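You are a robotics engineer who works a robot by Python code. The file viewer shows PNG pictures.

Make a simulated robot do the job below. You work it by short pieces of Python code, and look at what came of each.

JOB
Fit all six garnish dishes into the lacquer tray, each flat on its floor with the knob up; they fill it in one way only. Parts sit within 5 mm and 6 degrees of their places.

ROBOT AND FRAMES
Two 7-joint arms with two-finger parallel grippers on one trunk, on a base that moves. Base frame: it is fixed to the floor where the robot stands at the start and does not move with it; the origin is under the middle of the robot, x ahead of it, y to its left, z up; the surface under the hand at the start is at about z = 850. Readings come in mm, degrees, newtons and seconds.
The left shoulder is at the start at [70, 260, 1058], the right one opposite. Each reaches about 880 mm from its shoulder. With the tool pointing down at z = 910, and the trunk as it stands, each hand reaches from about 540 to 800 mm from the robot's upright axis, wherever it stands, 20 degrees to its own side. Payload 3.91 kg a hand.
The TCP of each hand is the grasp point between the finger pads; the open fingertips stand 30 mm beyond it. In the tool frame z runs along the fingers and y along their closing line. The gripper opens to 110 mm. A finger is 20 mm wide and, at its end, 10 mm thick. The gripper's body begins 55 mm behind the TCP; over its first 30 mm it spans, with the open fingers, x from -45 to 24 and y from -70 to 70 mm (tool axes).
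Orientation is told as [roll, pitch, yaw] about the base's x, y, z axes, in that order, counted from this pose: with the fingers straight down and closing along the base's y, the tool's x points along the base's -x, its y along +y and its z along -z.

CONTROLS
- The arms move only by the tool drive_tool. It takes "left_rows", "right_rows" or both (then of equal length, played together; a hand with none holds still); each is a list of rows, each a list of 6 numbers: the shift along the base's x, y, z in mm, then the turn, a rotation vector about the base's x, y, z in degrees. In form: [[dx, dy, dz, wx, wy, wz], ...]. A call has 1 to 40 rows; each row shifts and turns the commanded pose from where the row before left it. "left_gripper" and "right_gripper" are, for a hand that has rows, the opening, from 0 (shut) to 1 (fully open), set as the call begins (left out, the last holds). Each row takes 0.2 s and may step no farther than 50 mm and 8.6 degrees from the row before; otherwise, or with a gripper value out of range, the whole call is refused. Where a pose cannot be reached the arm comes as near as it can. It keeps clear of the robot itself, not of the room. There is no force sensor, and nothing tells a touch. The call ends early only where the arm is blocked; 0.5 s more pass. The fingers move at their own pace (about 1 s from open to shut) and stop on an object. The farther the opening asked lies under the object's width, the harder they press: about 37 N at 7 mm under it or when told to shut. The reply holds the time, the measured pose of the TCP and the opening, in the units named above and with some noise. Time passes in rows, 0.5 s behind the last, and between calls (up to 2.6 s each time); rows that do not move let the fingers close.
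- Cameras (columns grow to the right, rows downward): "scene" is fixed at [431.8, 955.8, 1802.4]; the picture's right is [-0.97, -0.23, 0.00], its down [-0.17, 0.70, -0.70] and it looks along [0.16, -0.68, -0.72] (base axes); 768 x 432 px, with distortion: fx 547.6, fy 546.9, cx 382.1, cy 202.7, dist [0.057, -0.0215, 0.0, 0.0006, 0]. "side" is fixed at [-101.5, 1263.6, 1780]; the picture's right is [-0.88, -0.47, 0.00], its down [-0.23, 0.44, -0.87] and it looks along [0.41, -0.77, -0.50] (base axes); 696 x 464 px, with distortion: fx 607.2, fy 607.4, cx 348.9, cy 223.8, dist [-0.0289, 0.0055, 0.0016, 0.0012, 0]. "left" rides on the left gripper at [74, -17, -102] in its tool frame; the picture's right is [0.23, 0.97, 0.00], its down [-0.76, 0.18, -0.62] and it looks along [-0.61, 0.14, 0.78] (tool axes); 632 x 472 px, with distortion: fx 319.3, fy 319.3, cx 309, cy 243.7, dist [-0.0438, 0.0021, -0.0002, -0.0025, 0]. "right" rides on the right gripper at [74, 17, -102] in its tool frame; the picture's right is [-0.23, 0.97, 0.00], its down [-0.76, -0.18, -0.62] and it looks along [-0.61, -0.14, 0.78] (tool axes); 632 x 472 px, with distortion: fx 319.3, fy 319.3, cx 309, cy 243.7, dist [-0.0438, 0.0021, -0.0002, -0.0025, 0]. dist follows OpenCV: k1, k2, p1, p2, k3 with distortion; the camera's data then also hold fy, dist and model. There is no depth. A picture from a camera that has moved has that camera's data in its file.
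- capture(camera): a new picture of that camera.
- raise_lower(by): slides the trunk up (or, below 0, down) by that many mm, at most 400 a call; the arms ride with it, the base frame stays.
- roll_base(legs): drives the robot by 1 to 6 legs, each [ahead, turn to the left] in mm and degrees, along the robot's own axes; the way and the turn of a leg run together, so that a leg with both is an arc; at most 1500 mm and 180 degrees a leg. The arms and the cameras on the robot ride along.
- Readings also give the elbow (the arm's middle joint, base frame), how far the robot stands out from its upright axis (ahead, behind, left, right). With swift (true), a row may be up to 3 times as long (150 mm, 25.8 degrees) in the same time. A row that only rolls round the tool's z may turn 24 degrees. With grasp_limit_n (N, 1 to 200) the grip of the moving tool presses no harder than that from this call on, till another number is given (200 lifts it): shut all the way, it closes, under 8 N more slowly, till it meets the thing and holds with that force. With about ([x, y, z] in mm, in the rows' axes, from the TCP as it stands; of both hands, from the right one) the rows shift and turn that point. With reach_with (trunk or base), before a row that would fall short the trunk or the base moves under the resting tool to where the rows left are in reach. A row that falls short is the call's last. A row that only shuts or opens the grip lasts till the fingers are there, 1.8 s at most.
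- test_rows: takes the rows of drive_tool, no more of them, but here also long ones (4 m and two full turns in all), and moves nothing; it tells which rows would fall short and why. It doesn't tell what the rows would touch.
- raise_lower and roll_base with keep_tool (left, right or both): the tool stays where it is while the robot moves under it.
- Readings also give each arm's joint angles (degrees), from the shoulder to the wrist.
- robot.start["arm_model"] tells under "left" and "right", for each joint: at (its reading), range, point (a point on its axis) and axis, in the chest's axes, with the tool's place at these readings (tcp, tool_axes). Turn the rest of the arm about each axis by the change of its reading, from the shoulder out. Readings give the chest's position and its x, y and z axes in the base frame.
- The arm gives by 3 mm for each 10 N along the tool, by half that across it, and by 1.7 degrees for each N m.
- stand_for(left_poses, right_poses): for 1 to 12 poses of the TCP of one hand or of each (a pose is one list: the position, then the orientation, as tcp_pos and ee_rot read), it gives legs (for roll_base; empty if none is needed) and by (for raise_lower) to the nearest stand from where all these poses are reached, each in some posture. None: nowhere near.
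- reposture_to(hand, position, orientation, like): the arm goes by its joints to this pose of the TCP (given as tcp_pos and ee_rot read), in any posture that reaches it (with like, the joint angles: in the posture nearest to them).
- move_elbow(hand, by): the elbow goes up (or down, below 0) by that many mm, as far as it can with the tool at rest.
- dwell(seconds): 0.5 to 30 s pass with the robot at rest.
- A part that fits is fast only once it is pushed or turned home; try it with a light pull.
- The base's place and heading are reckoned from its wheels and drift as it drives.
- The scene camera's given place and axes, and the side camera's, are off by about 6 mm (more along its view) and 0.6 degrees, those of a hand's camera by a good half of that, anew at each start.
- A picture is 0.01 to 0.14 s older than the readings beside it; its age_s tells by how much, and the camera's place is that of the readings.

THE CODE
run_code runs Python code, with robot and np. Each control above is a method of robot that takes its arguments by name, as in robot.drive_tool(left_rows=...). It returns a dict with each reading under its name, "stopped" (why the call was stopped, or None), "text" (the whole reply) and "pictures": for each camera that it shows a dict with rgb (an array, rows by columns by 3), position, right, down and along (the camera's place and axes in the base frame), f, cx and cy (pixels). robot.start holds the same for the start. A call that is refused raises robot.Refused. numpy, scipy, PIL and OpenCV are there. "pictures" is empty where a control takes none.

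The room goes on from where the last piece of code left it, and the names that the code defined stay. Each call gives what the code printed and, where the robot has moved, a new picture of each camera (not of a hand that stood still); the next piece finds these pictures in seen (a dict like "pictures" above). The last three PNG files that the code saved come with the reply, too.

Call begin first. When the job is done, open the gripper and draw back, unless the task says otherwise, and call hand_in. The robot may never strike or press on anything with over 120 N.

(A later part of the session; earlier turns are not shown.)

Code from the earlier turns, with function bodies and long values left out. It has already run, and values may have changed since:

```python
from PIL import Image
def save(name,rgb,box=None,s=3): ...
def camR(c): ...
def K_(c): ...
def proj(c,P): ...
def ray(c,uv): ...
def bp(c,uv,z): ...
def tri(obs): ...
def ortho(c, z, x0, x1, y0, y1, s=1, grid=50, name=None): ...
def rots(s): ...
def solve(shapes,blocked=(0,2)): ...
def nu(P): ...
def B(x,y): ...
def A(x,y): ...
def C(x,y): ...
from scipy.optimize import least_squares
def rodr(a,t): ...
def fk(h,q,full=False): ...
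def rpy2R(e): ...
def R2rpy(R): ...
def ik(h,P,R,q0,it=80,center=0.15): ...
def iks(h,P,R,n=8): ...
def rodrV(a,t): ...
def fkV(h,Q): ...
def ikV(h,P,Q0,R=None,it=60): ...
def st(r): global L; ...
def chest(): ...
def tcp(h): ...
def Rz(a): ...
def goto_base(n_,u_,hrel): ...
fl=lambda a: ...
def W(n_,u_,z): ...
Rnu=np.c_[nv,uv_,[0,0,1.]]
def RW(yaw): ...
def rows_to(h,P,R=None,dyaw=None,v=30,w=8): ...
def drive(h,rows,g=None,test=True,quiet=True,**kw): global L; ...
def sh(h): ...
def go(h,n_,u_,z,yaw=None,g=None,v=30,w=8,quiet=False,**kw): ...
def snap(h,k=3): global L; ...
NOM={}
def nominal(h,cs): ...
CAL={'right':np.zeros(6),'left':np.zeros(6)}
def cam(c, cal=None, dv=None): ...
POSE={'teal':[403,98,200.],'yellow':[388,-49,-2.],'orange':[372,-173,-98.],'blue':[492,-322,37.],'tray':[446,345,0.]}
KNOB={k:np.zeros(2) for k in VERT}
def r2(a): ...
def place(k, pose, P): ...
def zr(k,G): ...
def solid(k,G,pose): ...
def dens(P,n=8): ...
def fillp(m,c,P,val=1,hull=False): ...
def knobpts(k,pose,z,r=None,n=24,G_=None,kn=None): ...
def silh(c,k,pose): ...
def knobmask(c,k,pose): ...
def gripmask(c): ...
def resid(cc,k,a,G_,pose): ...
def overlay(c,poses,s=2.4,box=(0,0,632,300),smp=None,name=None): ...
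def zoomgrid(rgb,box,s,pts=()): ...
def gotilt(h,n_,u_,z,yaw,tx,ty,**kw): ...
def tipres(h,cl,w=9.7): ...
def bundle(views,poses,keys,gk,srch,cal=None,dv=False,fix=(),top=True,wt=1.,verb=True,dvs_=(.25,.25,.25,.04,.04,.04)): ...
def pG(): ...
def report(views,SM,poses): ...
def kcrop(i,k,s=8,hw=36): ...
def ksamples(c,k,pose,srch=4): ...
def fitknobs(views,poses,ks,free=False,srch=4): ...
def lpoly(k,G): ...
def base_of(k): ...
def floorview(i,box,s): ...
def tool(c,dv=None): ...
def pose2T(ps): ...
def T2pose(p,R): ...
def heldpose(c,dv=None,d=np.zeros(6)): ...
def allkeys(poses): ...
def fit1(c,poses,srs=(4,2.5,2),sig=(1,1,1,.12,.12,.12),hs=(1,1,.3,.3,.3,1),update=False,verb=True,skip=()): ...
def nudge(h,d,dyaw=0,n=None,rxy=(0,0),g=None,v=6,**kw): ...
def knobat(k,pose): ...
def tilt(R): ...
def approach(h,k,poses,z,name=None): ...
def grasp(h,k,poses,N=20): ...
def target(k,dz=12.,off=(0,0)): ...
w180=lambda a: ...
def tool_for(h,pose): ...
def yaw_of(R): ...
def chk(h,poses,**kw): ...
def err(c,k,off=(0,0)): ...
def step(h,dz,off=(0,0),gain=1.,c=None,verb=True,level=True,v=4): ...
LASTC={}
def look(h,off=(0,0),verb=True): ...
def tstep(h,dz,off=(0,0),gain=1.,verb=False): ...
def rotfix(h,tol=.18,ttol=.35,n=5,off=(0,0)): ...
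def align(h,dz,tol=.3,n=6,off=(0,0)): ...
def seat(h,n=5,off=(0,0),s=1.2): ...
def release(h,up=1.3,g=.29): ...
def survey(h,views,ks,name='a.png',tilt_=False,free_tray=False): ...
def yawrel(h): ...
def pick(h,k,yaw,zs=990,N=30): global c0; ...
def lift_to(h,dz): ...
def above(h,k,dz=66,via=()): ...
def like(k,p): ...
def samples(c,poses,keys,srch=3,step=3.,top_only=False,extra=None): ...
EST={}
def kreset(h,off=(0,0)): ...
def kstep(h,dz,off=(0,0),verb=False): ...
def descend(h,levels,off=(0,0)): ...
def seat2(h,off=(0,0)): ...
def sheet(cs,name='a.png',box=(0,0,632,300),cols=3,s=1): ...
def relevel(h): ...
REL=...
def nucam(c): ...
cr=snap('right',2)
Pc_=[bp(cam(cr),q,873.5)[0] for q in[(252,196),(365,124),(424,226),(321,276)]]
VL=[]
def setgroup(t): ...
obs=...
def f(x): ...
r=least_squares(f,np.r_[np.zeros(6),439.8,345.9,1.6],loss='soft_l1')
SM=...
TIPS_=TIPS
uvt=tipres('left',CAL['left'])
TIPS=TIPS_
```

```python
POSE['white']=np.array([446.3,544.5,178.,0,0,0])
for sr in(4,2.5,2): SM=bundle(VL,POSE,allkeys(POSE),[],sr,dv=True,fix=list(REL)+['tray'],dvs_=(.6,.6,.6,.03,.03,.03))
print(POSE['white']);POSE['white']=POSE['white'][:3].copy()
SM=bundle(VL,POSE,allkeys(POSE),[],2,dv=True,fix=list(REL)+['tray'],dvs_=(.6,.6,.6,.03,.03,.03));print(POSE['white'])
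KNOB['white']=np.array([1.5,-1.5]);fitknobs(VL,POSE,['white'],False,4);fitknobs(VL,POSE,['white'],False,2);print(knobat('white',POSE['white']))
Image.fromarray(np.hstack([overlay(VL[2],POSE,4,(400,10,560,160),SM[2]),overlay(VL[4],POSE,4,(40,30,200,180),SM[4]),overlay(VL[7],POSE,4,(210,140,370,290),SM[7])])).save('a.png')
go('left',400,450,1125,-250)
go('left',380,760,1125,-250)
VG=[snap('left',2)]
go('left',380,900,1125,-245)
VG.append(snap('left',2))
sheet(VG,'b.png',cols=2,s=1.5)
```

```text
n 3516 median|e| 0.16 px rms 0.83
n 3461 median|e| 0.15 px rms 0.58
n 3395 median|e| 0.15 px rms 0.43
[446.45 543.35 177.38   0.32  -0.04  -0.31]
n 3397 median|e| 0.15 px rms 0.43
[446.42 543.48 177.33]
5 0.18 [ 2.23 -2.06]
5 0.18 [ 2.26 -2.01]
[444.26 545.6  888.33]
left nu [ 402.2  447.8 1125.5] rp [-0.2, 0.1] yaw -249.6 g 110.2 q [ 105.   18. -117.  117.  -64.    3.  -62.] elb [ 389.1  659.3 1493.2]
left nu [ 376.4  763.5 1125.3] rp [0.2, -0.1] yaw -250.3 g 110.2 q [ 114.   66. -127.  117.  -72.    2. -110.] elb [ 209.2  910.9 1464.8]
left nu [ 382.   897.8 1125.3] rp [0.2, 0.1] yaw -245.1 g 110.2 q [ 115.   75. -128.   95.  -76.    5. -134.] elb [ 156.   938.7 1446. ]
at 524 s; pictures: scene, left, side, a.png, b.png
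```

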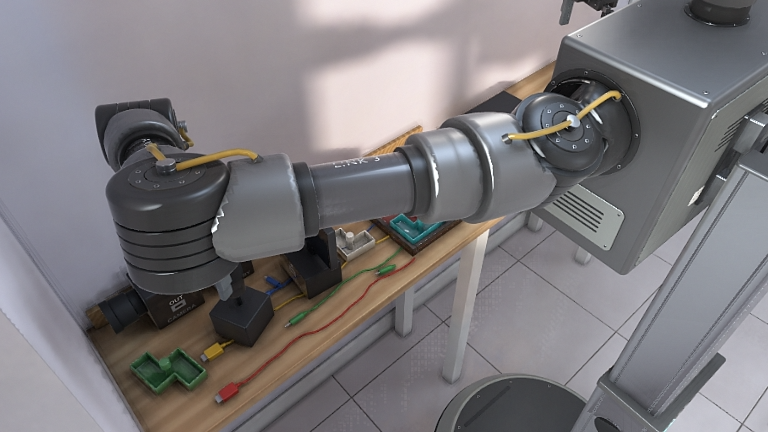

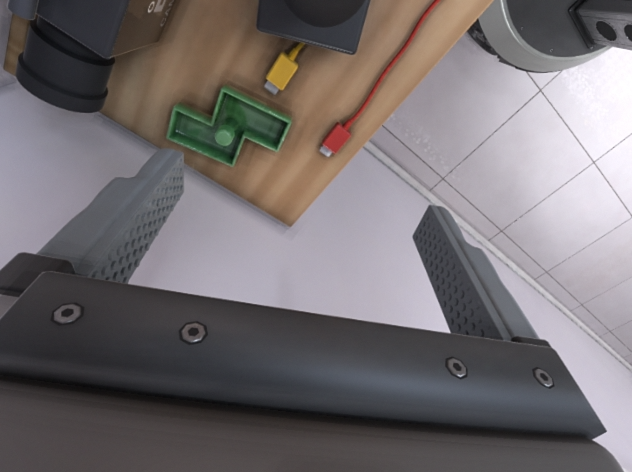

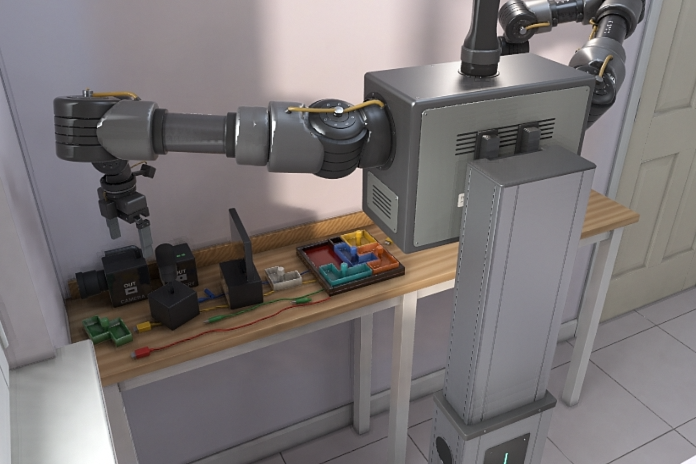

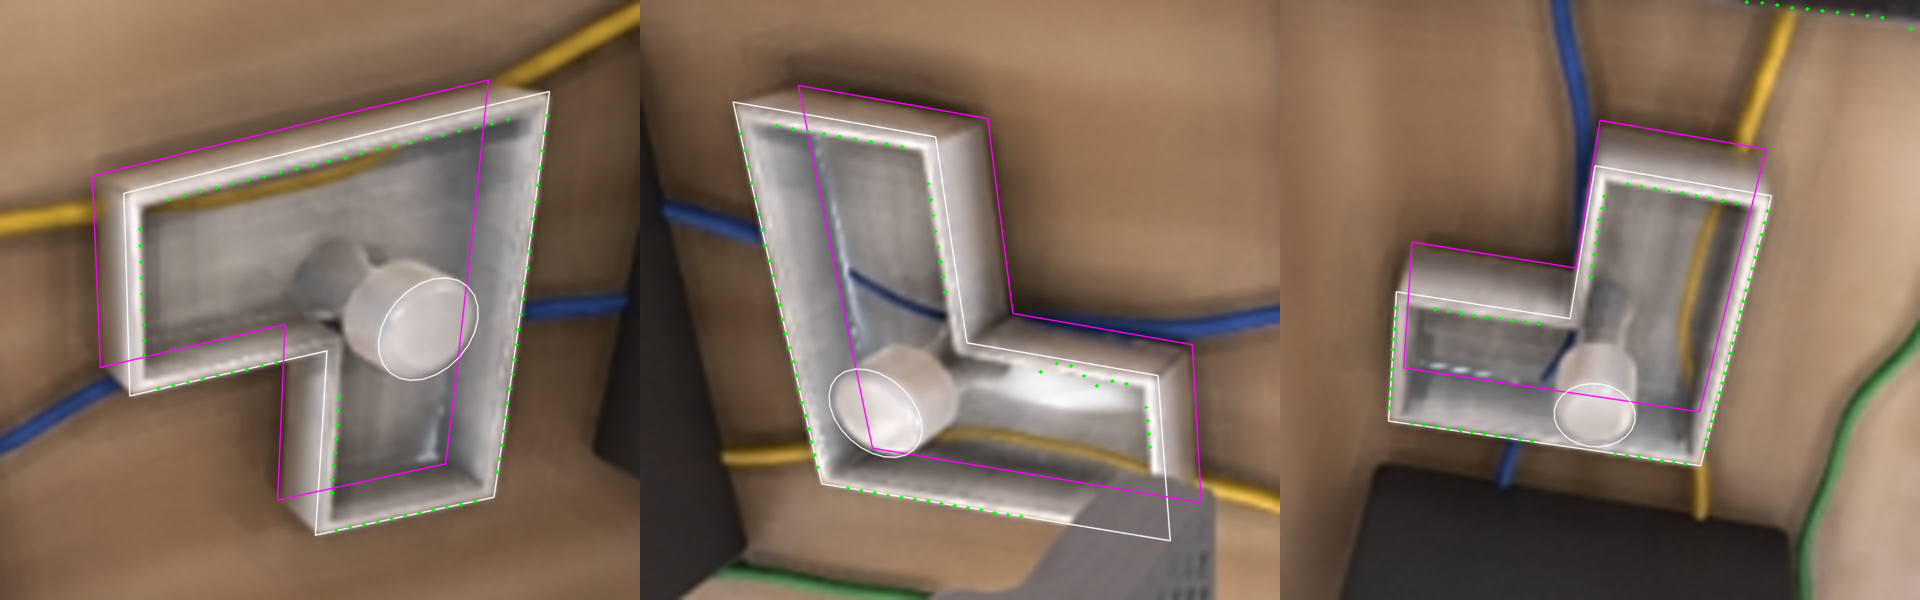

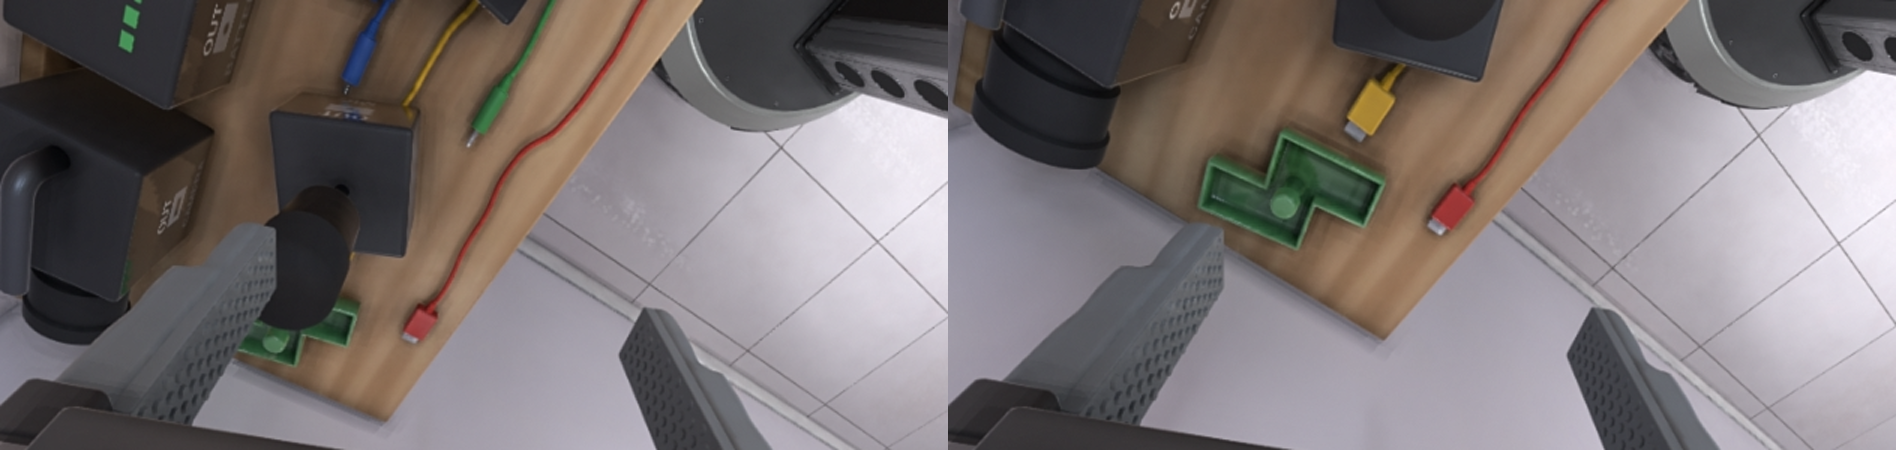

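```python
a,b=cam(VG[0]),cam(VG[1]);qa=lambda x,y:(x/1.5,y/1.5);qb=lambda x,y:((x-948)/1.5,y/1.5)
print('table corner',tri([(a,qa(387,421)),(b,qb(1385,339))]),bp(b,qb(1102,176),850))
print('device top corner',tri([(a,qa(119,297)),(b,qb(1110,86))]))
print('knob',tri([(a,qa(274,343)),(b,qb(1285,206))]),bp(b,qb(1285,206),896))
print('mic base',tri([(a,qa(404,255)),(b,qb(1481,80))]))
for z in(1000,1020,1040): print('mic head centre, far edge',z,bp(a,qa(297,270),z),bp(a,qa(292,330),z),bp(b,qb(1432,40),z))
print('lens',bp(b,qb(1108,140),930),bp(b,qb(1115,95),930))
POSE['green']=np.array([424,990,20.])
ortho(b,872,340,520,900,1080,4,20,'a.png')
```

```text
table corner (array([ 284.34, 1063.42,  849.66]), [array([-0.2, -0.2]), array([0.2, 0.2])]) [[ 546.22 1072.47  850.  ]]
device top corner (array([525.58, 963.18, 946.54]), [array([-0.6, -0.2]), array([0.8, 0.5])])
knob (array([423.38, 986.51, 896.95]), [array([0.2, 0.1]), array([-0.2, -0.2])]) [[423.13 986.95 896.  ]]
mic base (array([372.52, 846.59, 917.09]), [array([-0.1, -0.1]), array([0.1, 0.1])])
mic head centre, far edge 1000 [[ 427.17  844.3  1000.  ]] [[ 416.02  881.75 1000.  ]] [[ 411.89  846.43 1000.  ]]
mic head centre, far edge 1020 [[ 426.29  831.42 1020.  ]] [[ 416.14  865.51 1020.  ]] [[ 413.28  845.86 1020.  ]]
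mic head centre, far edge 1040 [[ 425.4   818.54 1040.  ]] [[ 416.25  849.27 1040.  ]] [[ 414.67  845.29 1040.  ]]
lens [[524.13 999.44 930.  ]] [[528.46 973.42 930.  ]]
at 524 s; pictures: a.png
```

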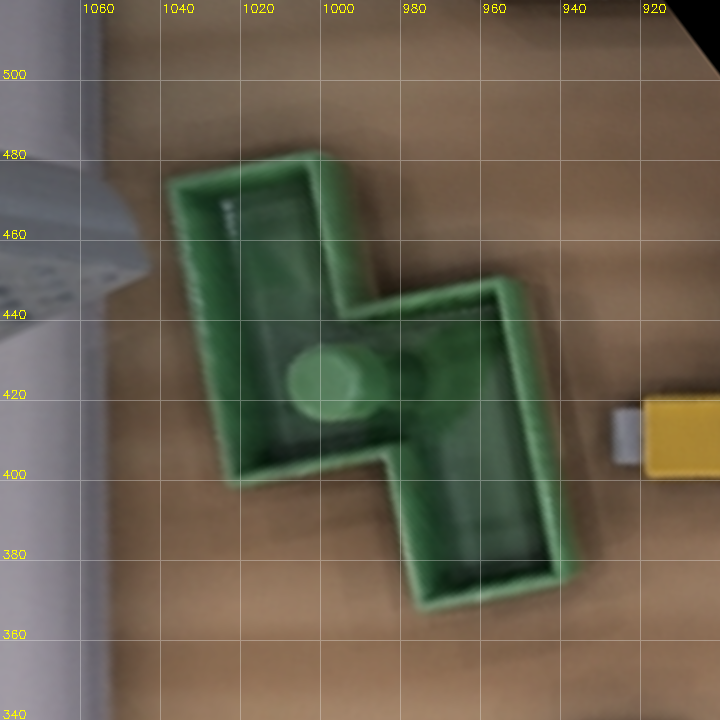

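```python
POSE['green']=np.array([423.5,987.5,11.])
PG={'green':POSE['green']}
for sr in(4,2): bundle(VG[1:],PG,allkeys(PG),[],sr,dv=True,dvs_=(.6,.6,.6,.03,.03,.03))
print(PG);POSE['green']=PG['green']
go('left',410,955,1110,-254,g=.33,v=15)
VG.append(snap('left',2))
go('left',423,984,1040,-254,v=12)
VG.append(snap('left',2))
for sr in(3,2): SM=bundle(VG[1:],PG,allkeys(PG),[],sr,dv=True,dvs_=(.6,.6,.6,.03,.03,.03))
POSE['green']=PG['green'];fitknobs(VG[1:],PG,['green'],False,3);print(PG)
t=robot.test_rows(left_rows=[fl(np.r_[Rnu@[0,3,-134],0,0,0])]);print(t['text'])
overlay(VG[-1],PG,3,(80,0,500,280),SM[-1],'a.png');
```

```text
n 102 median|e| 0.11 px rms 0.16
n 103 median|e| 0.10 px rms 0.16
{'green': array([424.56, 988.46,  11.53])}
left nu [ 408.6  953.7 1109.6] rp [0.2, 0.2] yaw -254.0 g 36.7 q [ 110.   71. -130.   77.  -71.   11. -156.] elb [ 185.6  927.6 1445.9]
left nu [ 422.   985.1 1039.4] rp [-0.1, -0.2] yaw -254.2 g 36.7 q [  98.   66. -132.   64.  -59.   17. -160.] elb [ 217.1  911.4 1407.4]
n 335 median|e| 0.11 px rms 0.18
n 335 median|e| 0.11 px rms 0.20
3 0.1 [ 0.05 -0.08]
{'green': array([424.23, 988.01,  11.52])}
every row is in reach
at 530 s; pictures: scene, left, side, a.png
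```

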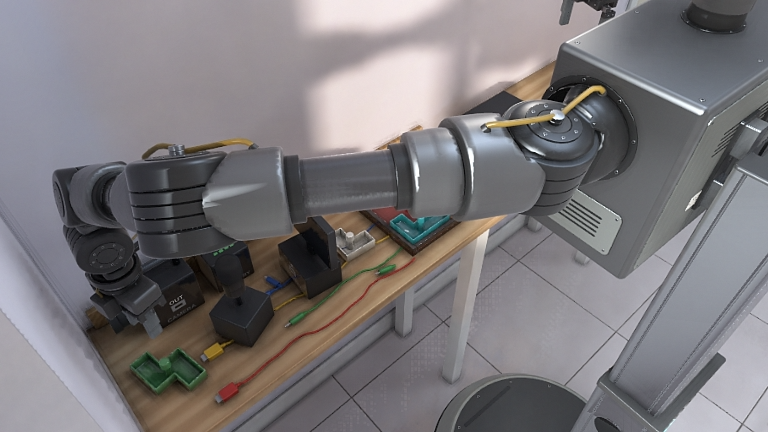

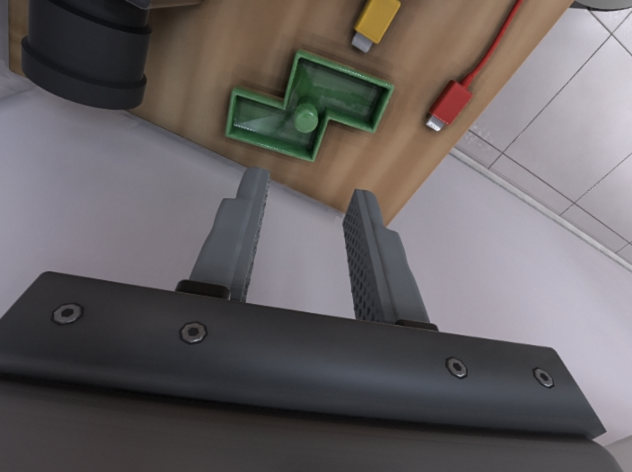

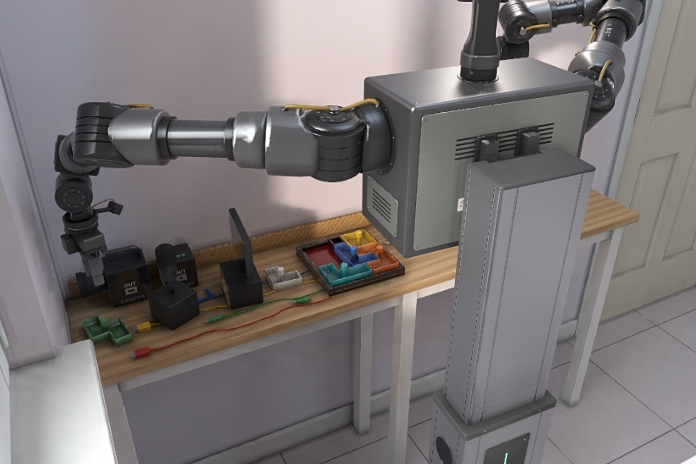

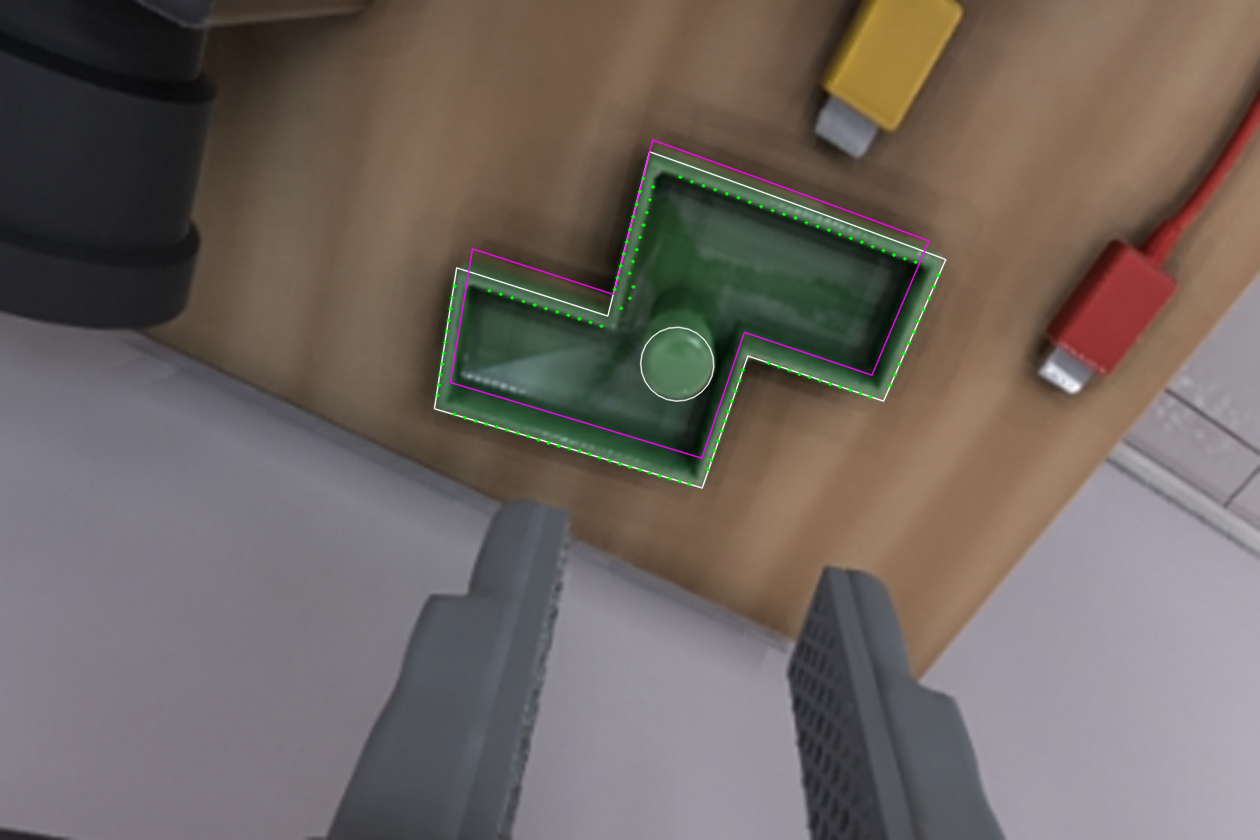

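```python
KNOB['green']=np.zeros(2)
pick('left','green',-254,zs=985)
relevel('left');sh('left')
```

```text
left nu [425.  987.7 985.2] rp [0.0, -0.1] yaw -254.1 g 36.7 q [  86.   61. -130.   57.  -50.   20. -158.] elb [ 236.5  896.3 1379.1]
left nu [423.7 988.3 942. ] rp [0.1, -0.2] yaw -253.6 g 36.7 q [  77.   58. -129.   50.  -44.   23. -156.] elb [ 248.4  883.6 1344.7]
 dv [ 1.27 -0.78 -0.83 -0.   -0.01  0.01] inhand  
   green[0:0.1(16) 4:-0.2(16) 5:-0.2(17) 6:0.0(17) 7:-0.2(16)] green_in[3:-0.0(33) 4:0.3(17) 5:0.2(17)]
 true tcp [424.97 987.58 941.42] knob - grip point [-0.7   0.37] tilt fix [-0.18 -0.1 ]
left nu [423.3 988.  909.4] rp [0.1, -0.2] yaw -253.6 g 36.7 q [  71.   54. -129.   44.  -39.   26. -155.] elb [ 255.7  867.7 1315.3]
 dv [ 0.46 -0.11 -0.63 -0.   -0.    0.  ] inhand  
   green[0:0.0(16) 4:-0.0(16) 5:-0.3(7) 6:-0.1(8) 7:-0.2(17)] green_in[3:0.0(33) 4:0.4(13) 5:0.3(10)]
 true tcp [423.6  987.73 908.72] knob - grip point [0.67 0.21] tilt fix [-0.18 -0.1 ]
 dv [-0.49  0.69 -0.23  0.   -0.    0.  ] inhand  
   green[0:-0.0(16) 4:-0.0(16) 5:-0.3(8) 6:-0.1(8) 7:-0.1(18)] green_in[3:0.1(33) 4:0.1(13) 5:0.4(10)]
 true tcp [424.4  988.67 906.32] knob - grip point [-0.12 -0.73] tilt fix [-0.18 -0.1 ]
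left nu [425.1 987.7 906.1] rp [0.2, -0.1] yaw -253.7 g 16.9 q [  70.   54. -129.   42.  -39.   27. -155.] elb [ 259.5  867.  1314.8]
 dv [-0.  0. -0. -0. -0.  0.] inhand [-0.21 -0.72  0.11 -0.24 -0.18  0.06] 
   green[0:0.1(16) 4:0.0(16) 5:-0.0(14) 7:-0.0(18)] green_in[3:-0.0(33) 4:0.3(12) 5:0.1(16)]
[425.35 987.72  11.46   0.11   0.16   0.26] [ 0.28 -0.34 36.09]
 dv [ 0. -0. -0.  0. -0.  0.] inhand [-0.02 -0.02  0.02 -0.12 -0.13 -0.02] 
   green[0:0.1(16) 4:0.0(16) 5:0.0(14) 7:-0.0(18)] green_in[3:-0.0(33) 4:0.2(12) 5:0.0(16)]
   green [424.23 987.42  11.58   4.4    0.28   0.34] g 16.9
 dv [ 0. -0. -0.  0. -0.  0.] inhand [ 0.01 -0.04 -0.   -0.13 -0.02  0.  ] 
   green[0:0.0(16) 4:0.0(16) 5:-0.0(14) 7:-0.0(18)] green_in[3:0.0(33) 4:0.2(12) 5:0.0(16)]
   green [423.69 987.72  11.56  14.37   0.18   0.29] g 16.9
 dv [-0. -0.  0. -0. -0. -0.] inhand [ 0.03  0.06 -0.03 -0.02 -0.    0.08] 
   green[0:0.1(16) 4:-0.0(16) 5:-0.2(14) 7:-0.1(18)] green_in[3:0.0(33) 4:0.4(12) 5:0.1(16)]
[ 0.32 -0.32 36.06]
left nu [423.4 987.9 920.4] rp [0.1, -0.1] yaw -253.6 g 16.9 q [  73.   56. -129.   46.  -41.   25. -156.] elb [ 256.2  874.  1328.4]
at 545 s; pictures: scene, left, side, a.png
```

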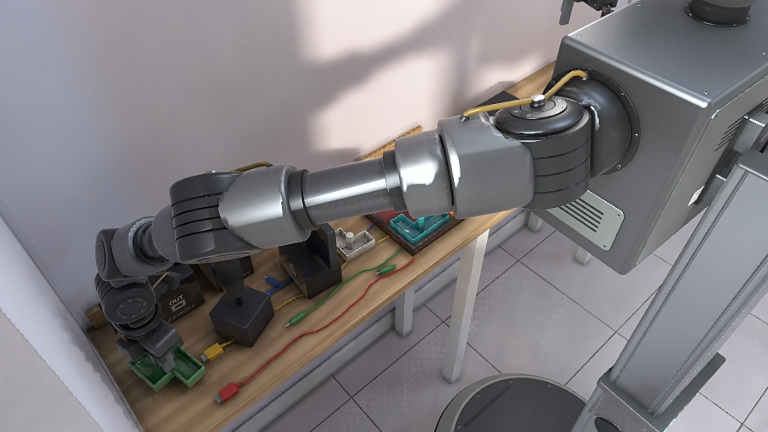

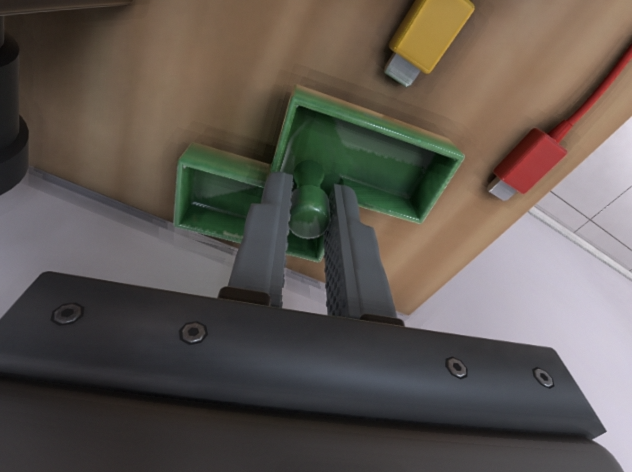

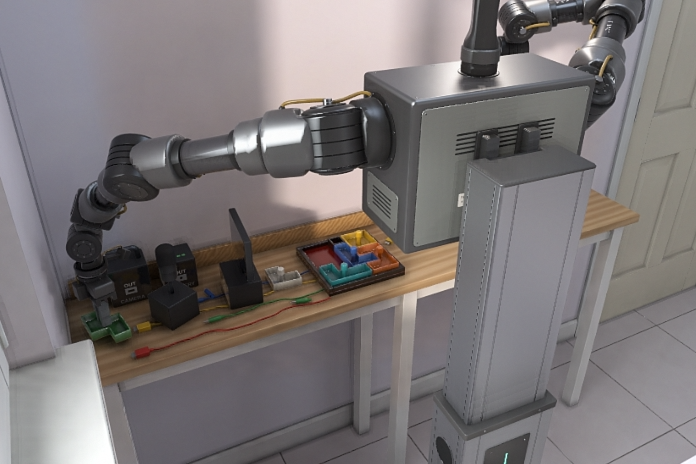

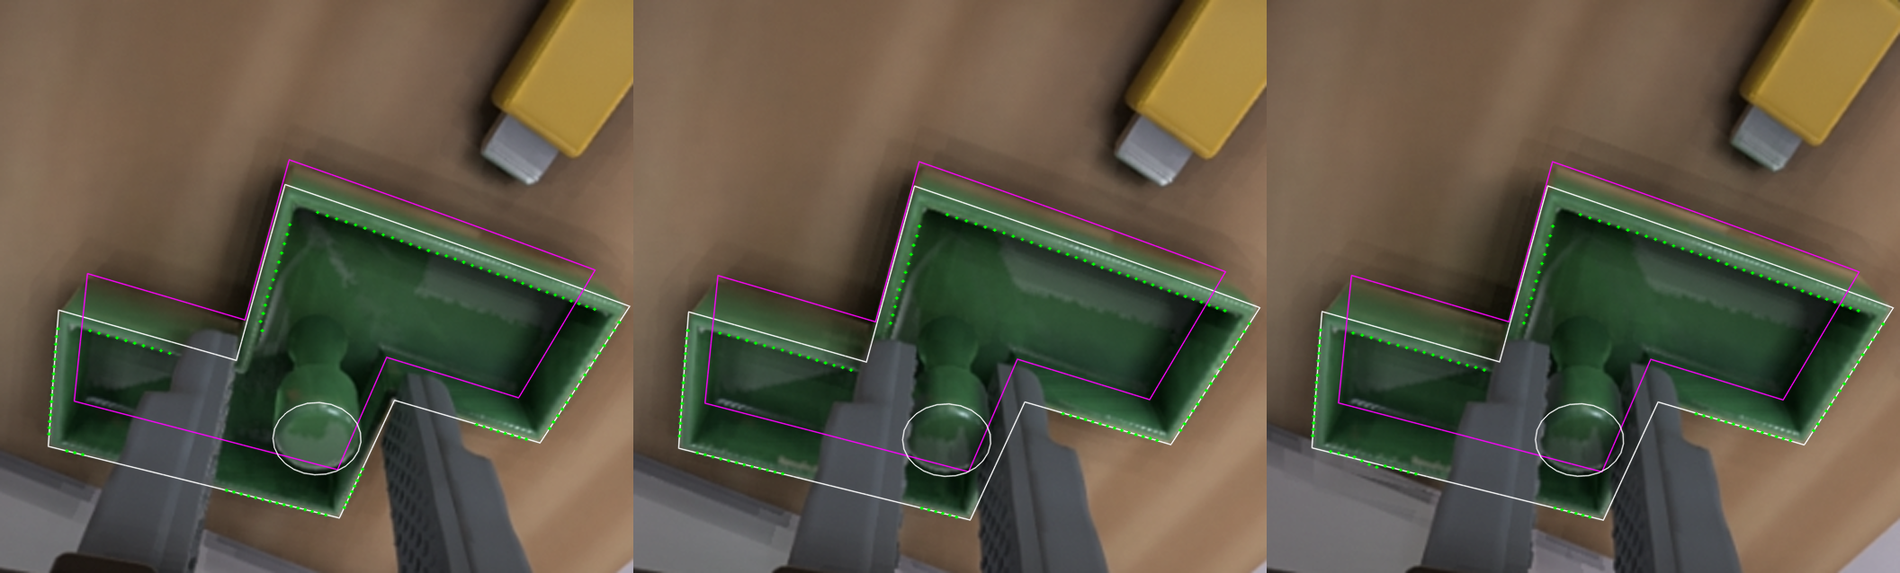

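```python
def held_ok(h):
    if L[h+'_grip_width']<12: raise RuntimeError('grip lost')
go('left',421,982,1000,v=8);c=chk('left',POSE)
go('left',412,965,1090,-252,v=12);held_ok('left')
go('left',400,925,1150,-250,v=12);held_ok('left')
go('left',395,700,1152,-255,v=15);held_ok('left')
go('left',420,420,1150,-264,v=15);held_ok('left')
c=above('left','green',76)
OFF=(.2,.1)
c=step('left',42,OFF);rotfix('left',off=OFF)
c=LASTC['left'];overlay(c,c['poses'],3,(60,0,560,300),c['sm'],'a.png');
```

```text
left nu [ 421.   982.6 1001. ] rp [0.1, -0.1] yaw -253.5 g 16.9 q [  89.   64. -130.   61.  -52.   18. -158.] elb [ 229.3  903.7 1388. ]
 dv [ 0.  0. -0.  0. -0. -0.] inhand [-0.11 -0.05  0.39  0.01  0.04 -0.05] 
   green[0:1.1(16) 4:0.5(16) 5:-0.6(14) 7:0.7(18)] green_in[3:-0.0(33) 4:-0.1(12) 5:-0.1(16)]
   green [421.39 982.86  11.43  95.01  -0.04   0.11] g 16.9
left nu [ 413.   964.7 1089.2] rp [0.0, -0.2] yaw -252.0 g 16.9 q [ 105.   70. -126.   74.  -70.   11. -156.] elb [ 189.4  924.  1428.9]
left nu [ 400.8  924.5 1149.6] rp [-0.2, -0.2] yaw -250.1 g 16.9 q [ 114.   74. -122.   87.  -82.    7. -147.] elb [ 165.5  935.2 1446.3]
left nu [ 394.   699.9 1152.2] rp [0.2, -0.1] yaw -255.1 g 16.9 q [ 112.   57. -120.  120.  -74.    5. -103.] elb [ 256.   879.7 1476.9]
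left nu [ 417.6  422.1 1149.3] rp [0.0, 0.3] yaw -264.0 g 16.9 q [ 105.   16. -110.  112.  -70.    7.  -77.] elb [ 394.8  646.  1489.2]
left nu [447.5 405.  983.4] rp [0.2, 0.1] yaw -264.6 g 16.9 q [  85.    9. -119.   89.  -60.   -4.  -92.] elb [ 405.5  599.7 1368.8]
 dv [ 0.12 -1.42  0.14  0.   -0.    0.03] inhand [ 0.03  0.06  0.08  0.02 -0.01  0.06] 
   tray[0:-0.0(35) 2:0.1(83) 3:0.2(25)] cup[3:1.0(9)] orange[2:-0.1(5)] orange_in[2:0.1(5) 3:1.2(12)] blue[5:-0.0(50)] teal[3:0.5(16) 4:-0.3(9) 5:-0.0(11)] teal_in[2:-0.2(20)] white[0:0.2(16) 2:-0.2(4)] green[0:0.2(16) 4:0.1(16) 5:0.0(14) 7:-0.0(18)] green_in[3:0.0(33) 4:-1.1(12) 5:0.0(16)]
>> green err n,u,yaw [ 1.22 -1.92 -0.18] dz 77.56 tilt [-0.19  0.08] inhand [ 0.03  0.06  0.08  0.02 -0.01  0.06] readz 983.5
 dv [ 0.29 -0.56 -0.12  0.   -0.01  0.01] inhand [ 0.02  0.05  0.12  0.02 -0.01  0.05] 
   tray[0:-0.0(31) 2:0.0(78) 3:0.1(32)] cup[3:0.7(8)] orange_in[2:0.7(5) 3:-0.0(13)] blue[5:0.0(55)] teal[3:0.1(16) 4:-0.2(27) 5:0.2(8)] teal_in[2:0.1(17)] white_in[5:-0.4(4)] green[0:0.0(16) 4:0.1(11) 5:0.1(14) 7:-0.1(18)] green_in[3:-0.0(33) 4:-1.2(12) 5:0.2(14)]
>> green err n,u,yaw [-0.3  -0.01  0.  ] dz 41.61 tilt [ 0.22 -0.09] inhand [ 0.02  0.05  0.12  0.02 -0.01  0.05] readz 947.8
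at 568 s; pictures: scene, left, side, a.png
```

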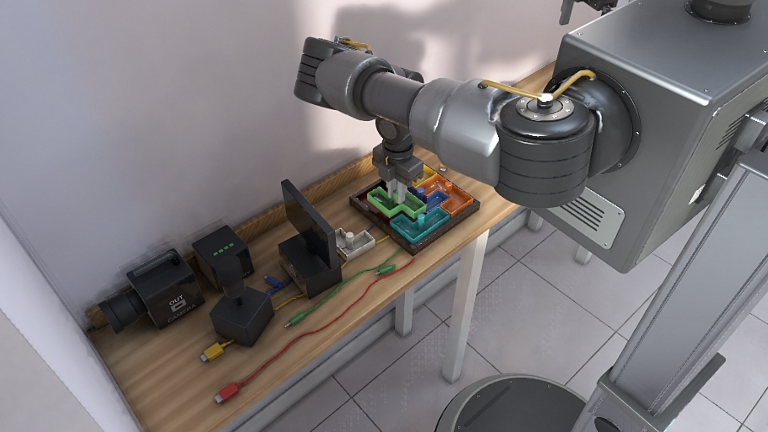

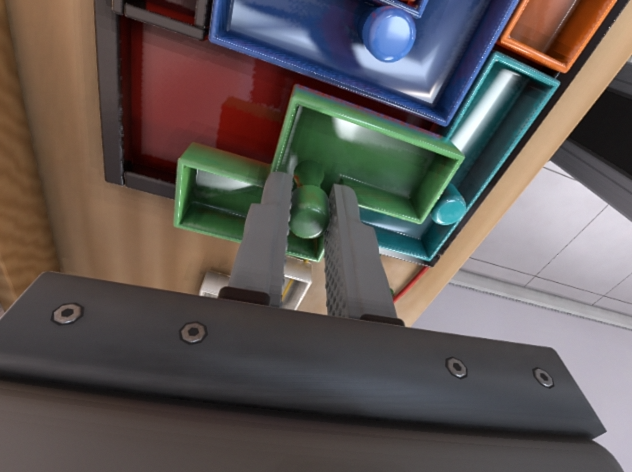

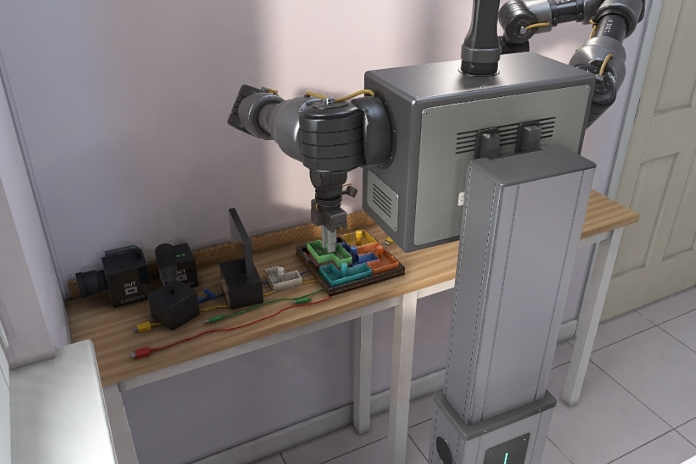

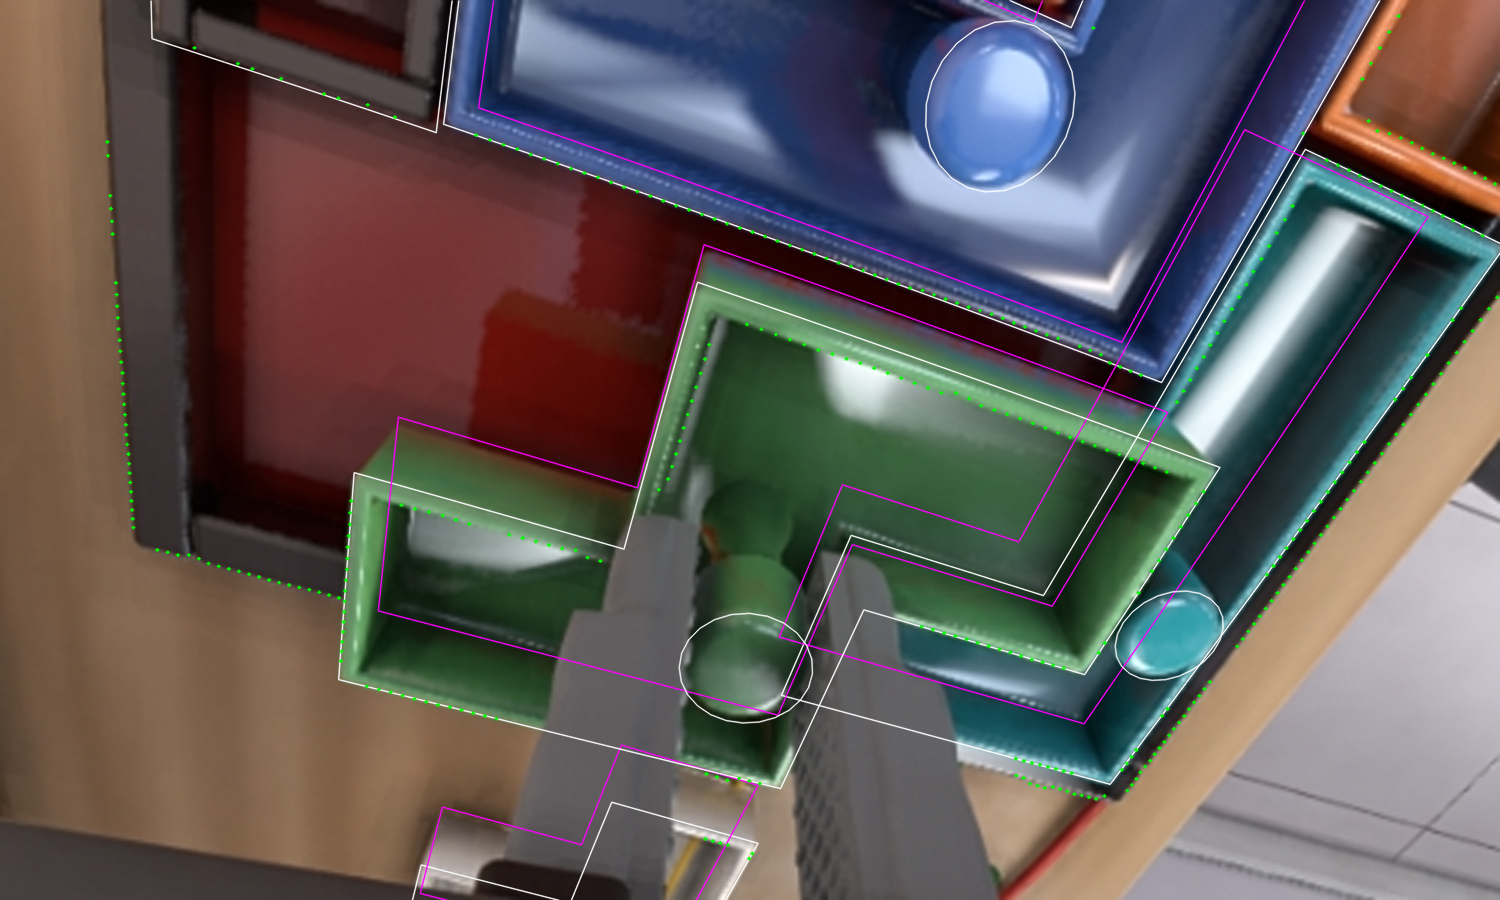

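```python
h='left';OFF=(.6,-.15);kreset(h,OFF)
ok=descend(h,(39,37,35,33,30,27,25,23,21,18,15,13.5),OFF);c=LASTC[h];print(ok)
overlay(c,c['poses'],3,(60,0,560,300),c['sm'],'a.png');
```

```text
>> green err n,u,yaw [ 0.67 -0.58 -0.  ] dz 39.13 tilt [ 0.23 -0.09] inhand [ 0.03  0.04  0.11  0.03 -0.01  0.05] readz 946.0
>> green err n,u,yaw [ 0.15  0.   -0.05] dz 36.94 tilt [ 0.21 -0.1 ] inhand [0.06 0.15 0.02 0.03 0.   0.1 ] readz 943.0
>> green err n,u,yaw [-0.19  0.5  -0.1 ] dz 34.74 tilt [ 0.21 -0.11] inhand [ 0.09  0.24 -0.05  0.04  0.01  0.15] readz 940.1
>> green err n,u,yaw [ 1.23 -0.49 -0.02] dz 33.16 tilt [ 0.22 -0.1 ] inhand [ 0.03  0.06  0.08  0.03 -0.01  0.07] readz 939.7
>> green err n,u,yaw [ 0.28 -0.87 -0.02] dz 30.65 tilt [ 0.18 -0.1 ] inhand [ 0.04  0.06  0.07  0.03 -0.01  0.07] readz 937.0
>> green err n,u,yaw [-0.01 -0.37 -0.03] dz 27.64 tilt [ 0.22 -0.1 ] inhand [ 0.04  0.06  0.07  0.03 -0.01  0.08] readz 933.8
>> green err n,u,yaw [0.32 0.78 0.01] dz 25.11 tilt [ 0.22 -0.09] inhand [ 0.02  0.02  0.11  0.02 -0.01  0.04] readz 931.8
>> green err n,u,yaw [-0.1  -0.11  0.01] dz 23.53 tilt [ 0.23 -0.09] inhand [ 0.02  0.02  0.11  0.02 -0.01  0.05] readz 930.2
>> green err n,u,yaw [-0.81 -0.42 -0.05] dz 20.37 tilt [ 0.23 -0.09] inhand [ 0.05  0.09  0.03  0.02 -0.01  0.1 ] readz 925.8
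>> green err n,u,yaw [-0.3  -0.32 -0.12] dz 17.41 tilt [ 0.32 -0.18] inhand [ 0.08  0.14 -0.04  0.02 -0.    0.16] readz 922.5
>> green err n,u,yaw [-0.59  0.08 -0.12] dz 14.94 tilt [ 0.17 -0.19] inhand [ 0.08  0.15 -0.03  0.02  0.    0.17] readz 920.5
>> green err n,u,yaw [-0.19  0.03 -0.14] dz 13.29 tilt [ 0.22 -0.19] inhand [ 0.08  0.16 -0.05  0.02 -0.    0.18] readz 918.9
True
at 589 s; pictures: scene, left, side, a.png
```

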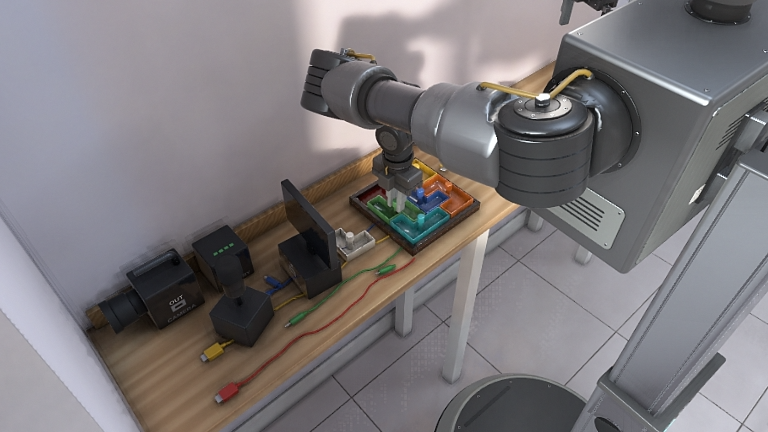

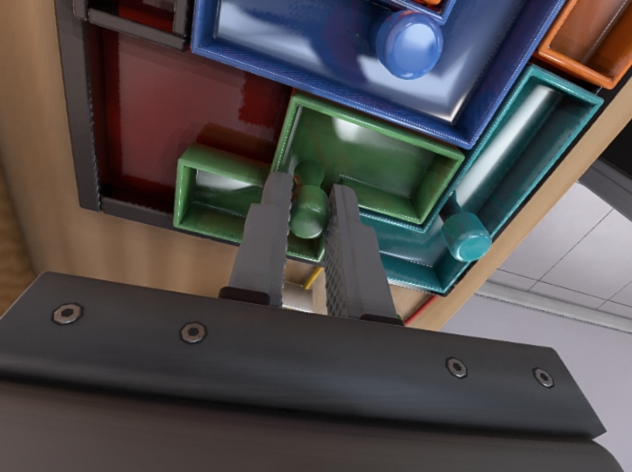

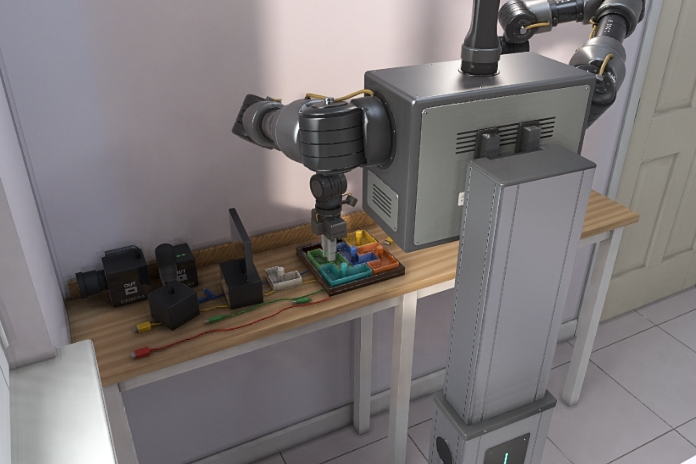

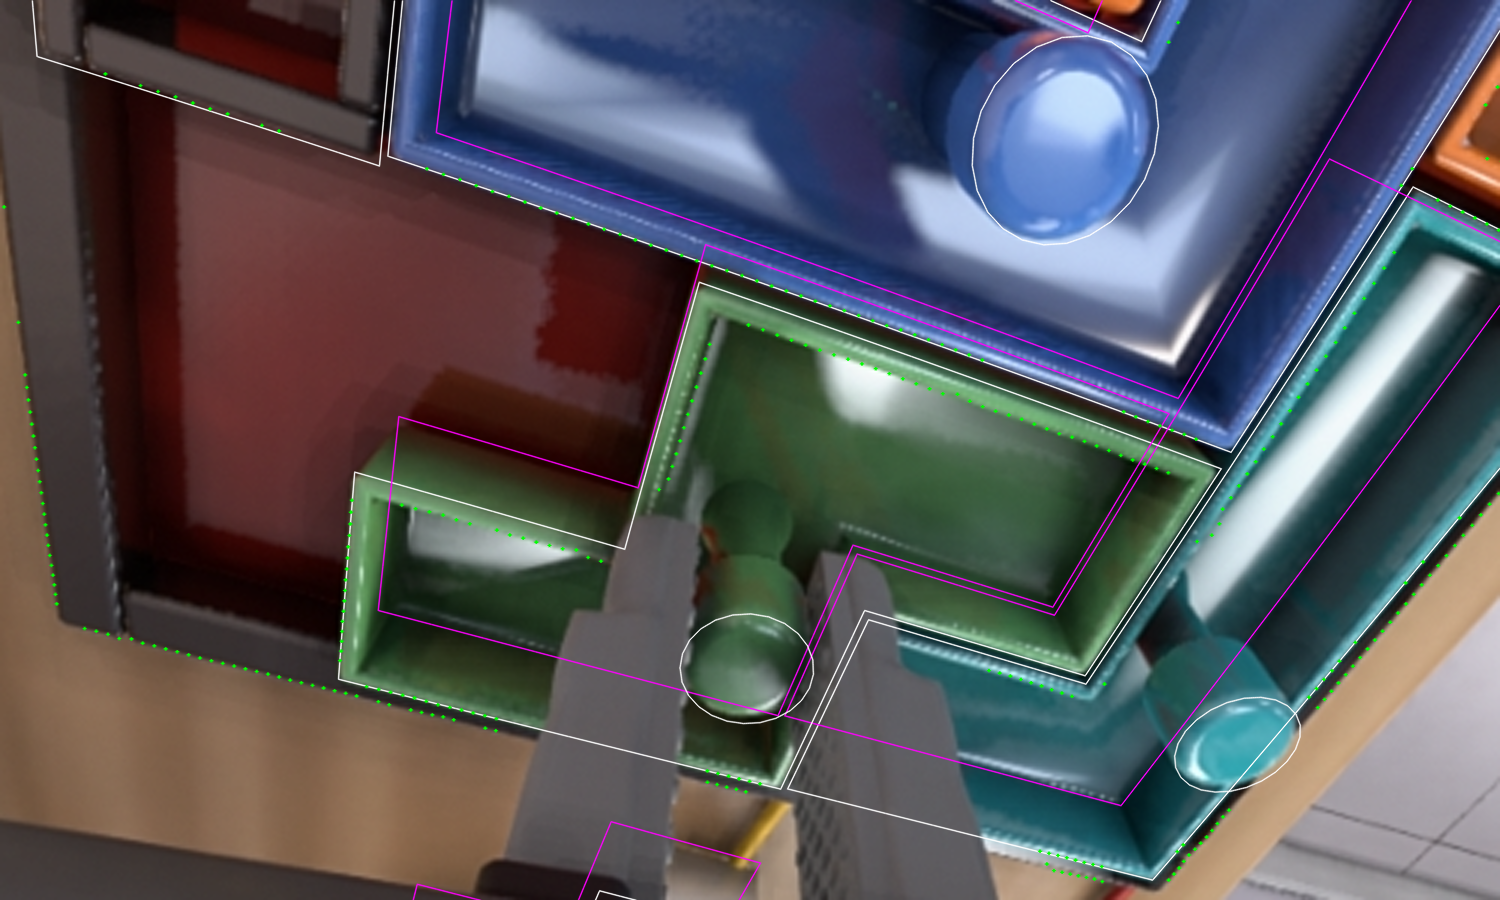

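```python
O2=(-.7,.6);EST['left'][0][:2]+=np.array(OFF)-O2
kstep('left',13.2,O2)
e=seat2('left',O2);print(e)
assert abs(e[3])<1
release('left',up=0)
cs,SM,ps=survey('left',[(450,390,1020,-265),(470,390,1030,-185),(450,420,1020,-95)],['yellow','orange','blue','teal','green'],free_tray=True)
```

```text
>> green err n,u,yaw [ 0.33  0.04 -0.14] dz 13.81 tilt [ 0.22 -0.19] inhand [ 0.08  0.16 -0.05  0.03 -0.    0.18] readz 919.3
>> green err n,u,yaw [ 0.45 -0.21 -0.2 ] dz 12.31 tilt [ 0.11 -0.19] inhand [0.08 0.2  0.01 0.02 0.02 0.25] readz 918.9
>> green err n,u,yaw [ 0.47 -0.23 -0.27] dz 12.16 tilt [ 0.19 -0.13] inhand [0.09 0.24 0.01 0.02 0.02 0.31] readz 918.7
[ 0.47 -0.23 -0.27  0.16  0.19 -0.13]
left nu [444.2 406.6 916.9] rp [-0.1, -0.3] yaw -264.4 g 32.1 q [  78.    7. -122.   80.  -55.   -6.  -98.] elb [ 395.6  586.7 1321.6]
n 1412 median|e| 0.14 px rms 0.57
n 1379 median|e| 0.13 px rms 0.42
tray [446.8  345.18   0.54] moved [-0.09  0.06 -0.09]
yellow pose [507.33 284.9    0.93  12.39] vs place [-0.05 -0.85  0.38  0.39]
orange pose [408.   279.54   0.5   12.32] vs place [ 0.58 -1.26 -0.04  0.32]
blue pose [436.83 334.18   0.67  12.45] vs place [-0.07 -0.91  0.13  0.45]
teal pose [376.39 395.15   0.42  12.48] vs place [ 0.06  0.64 -0.12  0.48]
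green pose [446.04 405.64   0.41  12.22] vs place [-0.19  0.46 -0.13  0.22]
[array([ 0.41, -0.02, -1.36]), array([ 0.94, -0.89, -0.85]), array([ 1.15,  0.31, -0.68])]
at 608 s; pictures: scene, left, side, a.png
```

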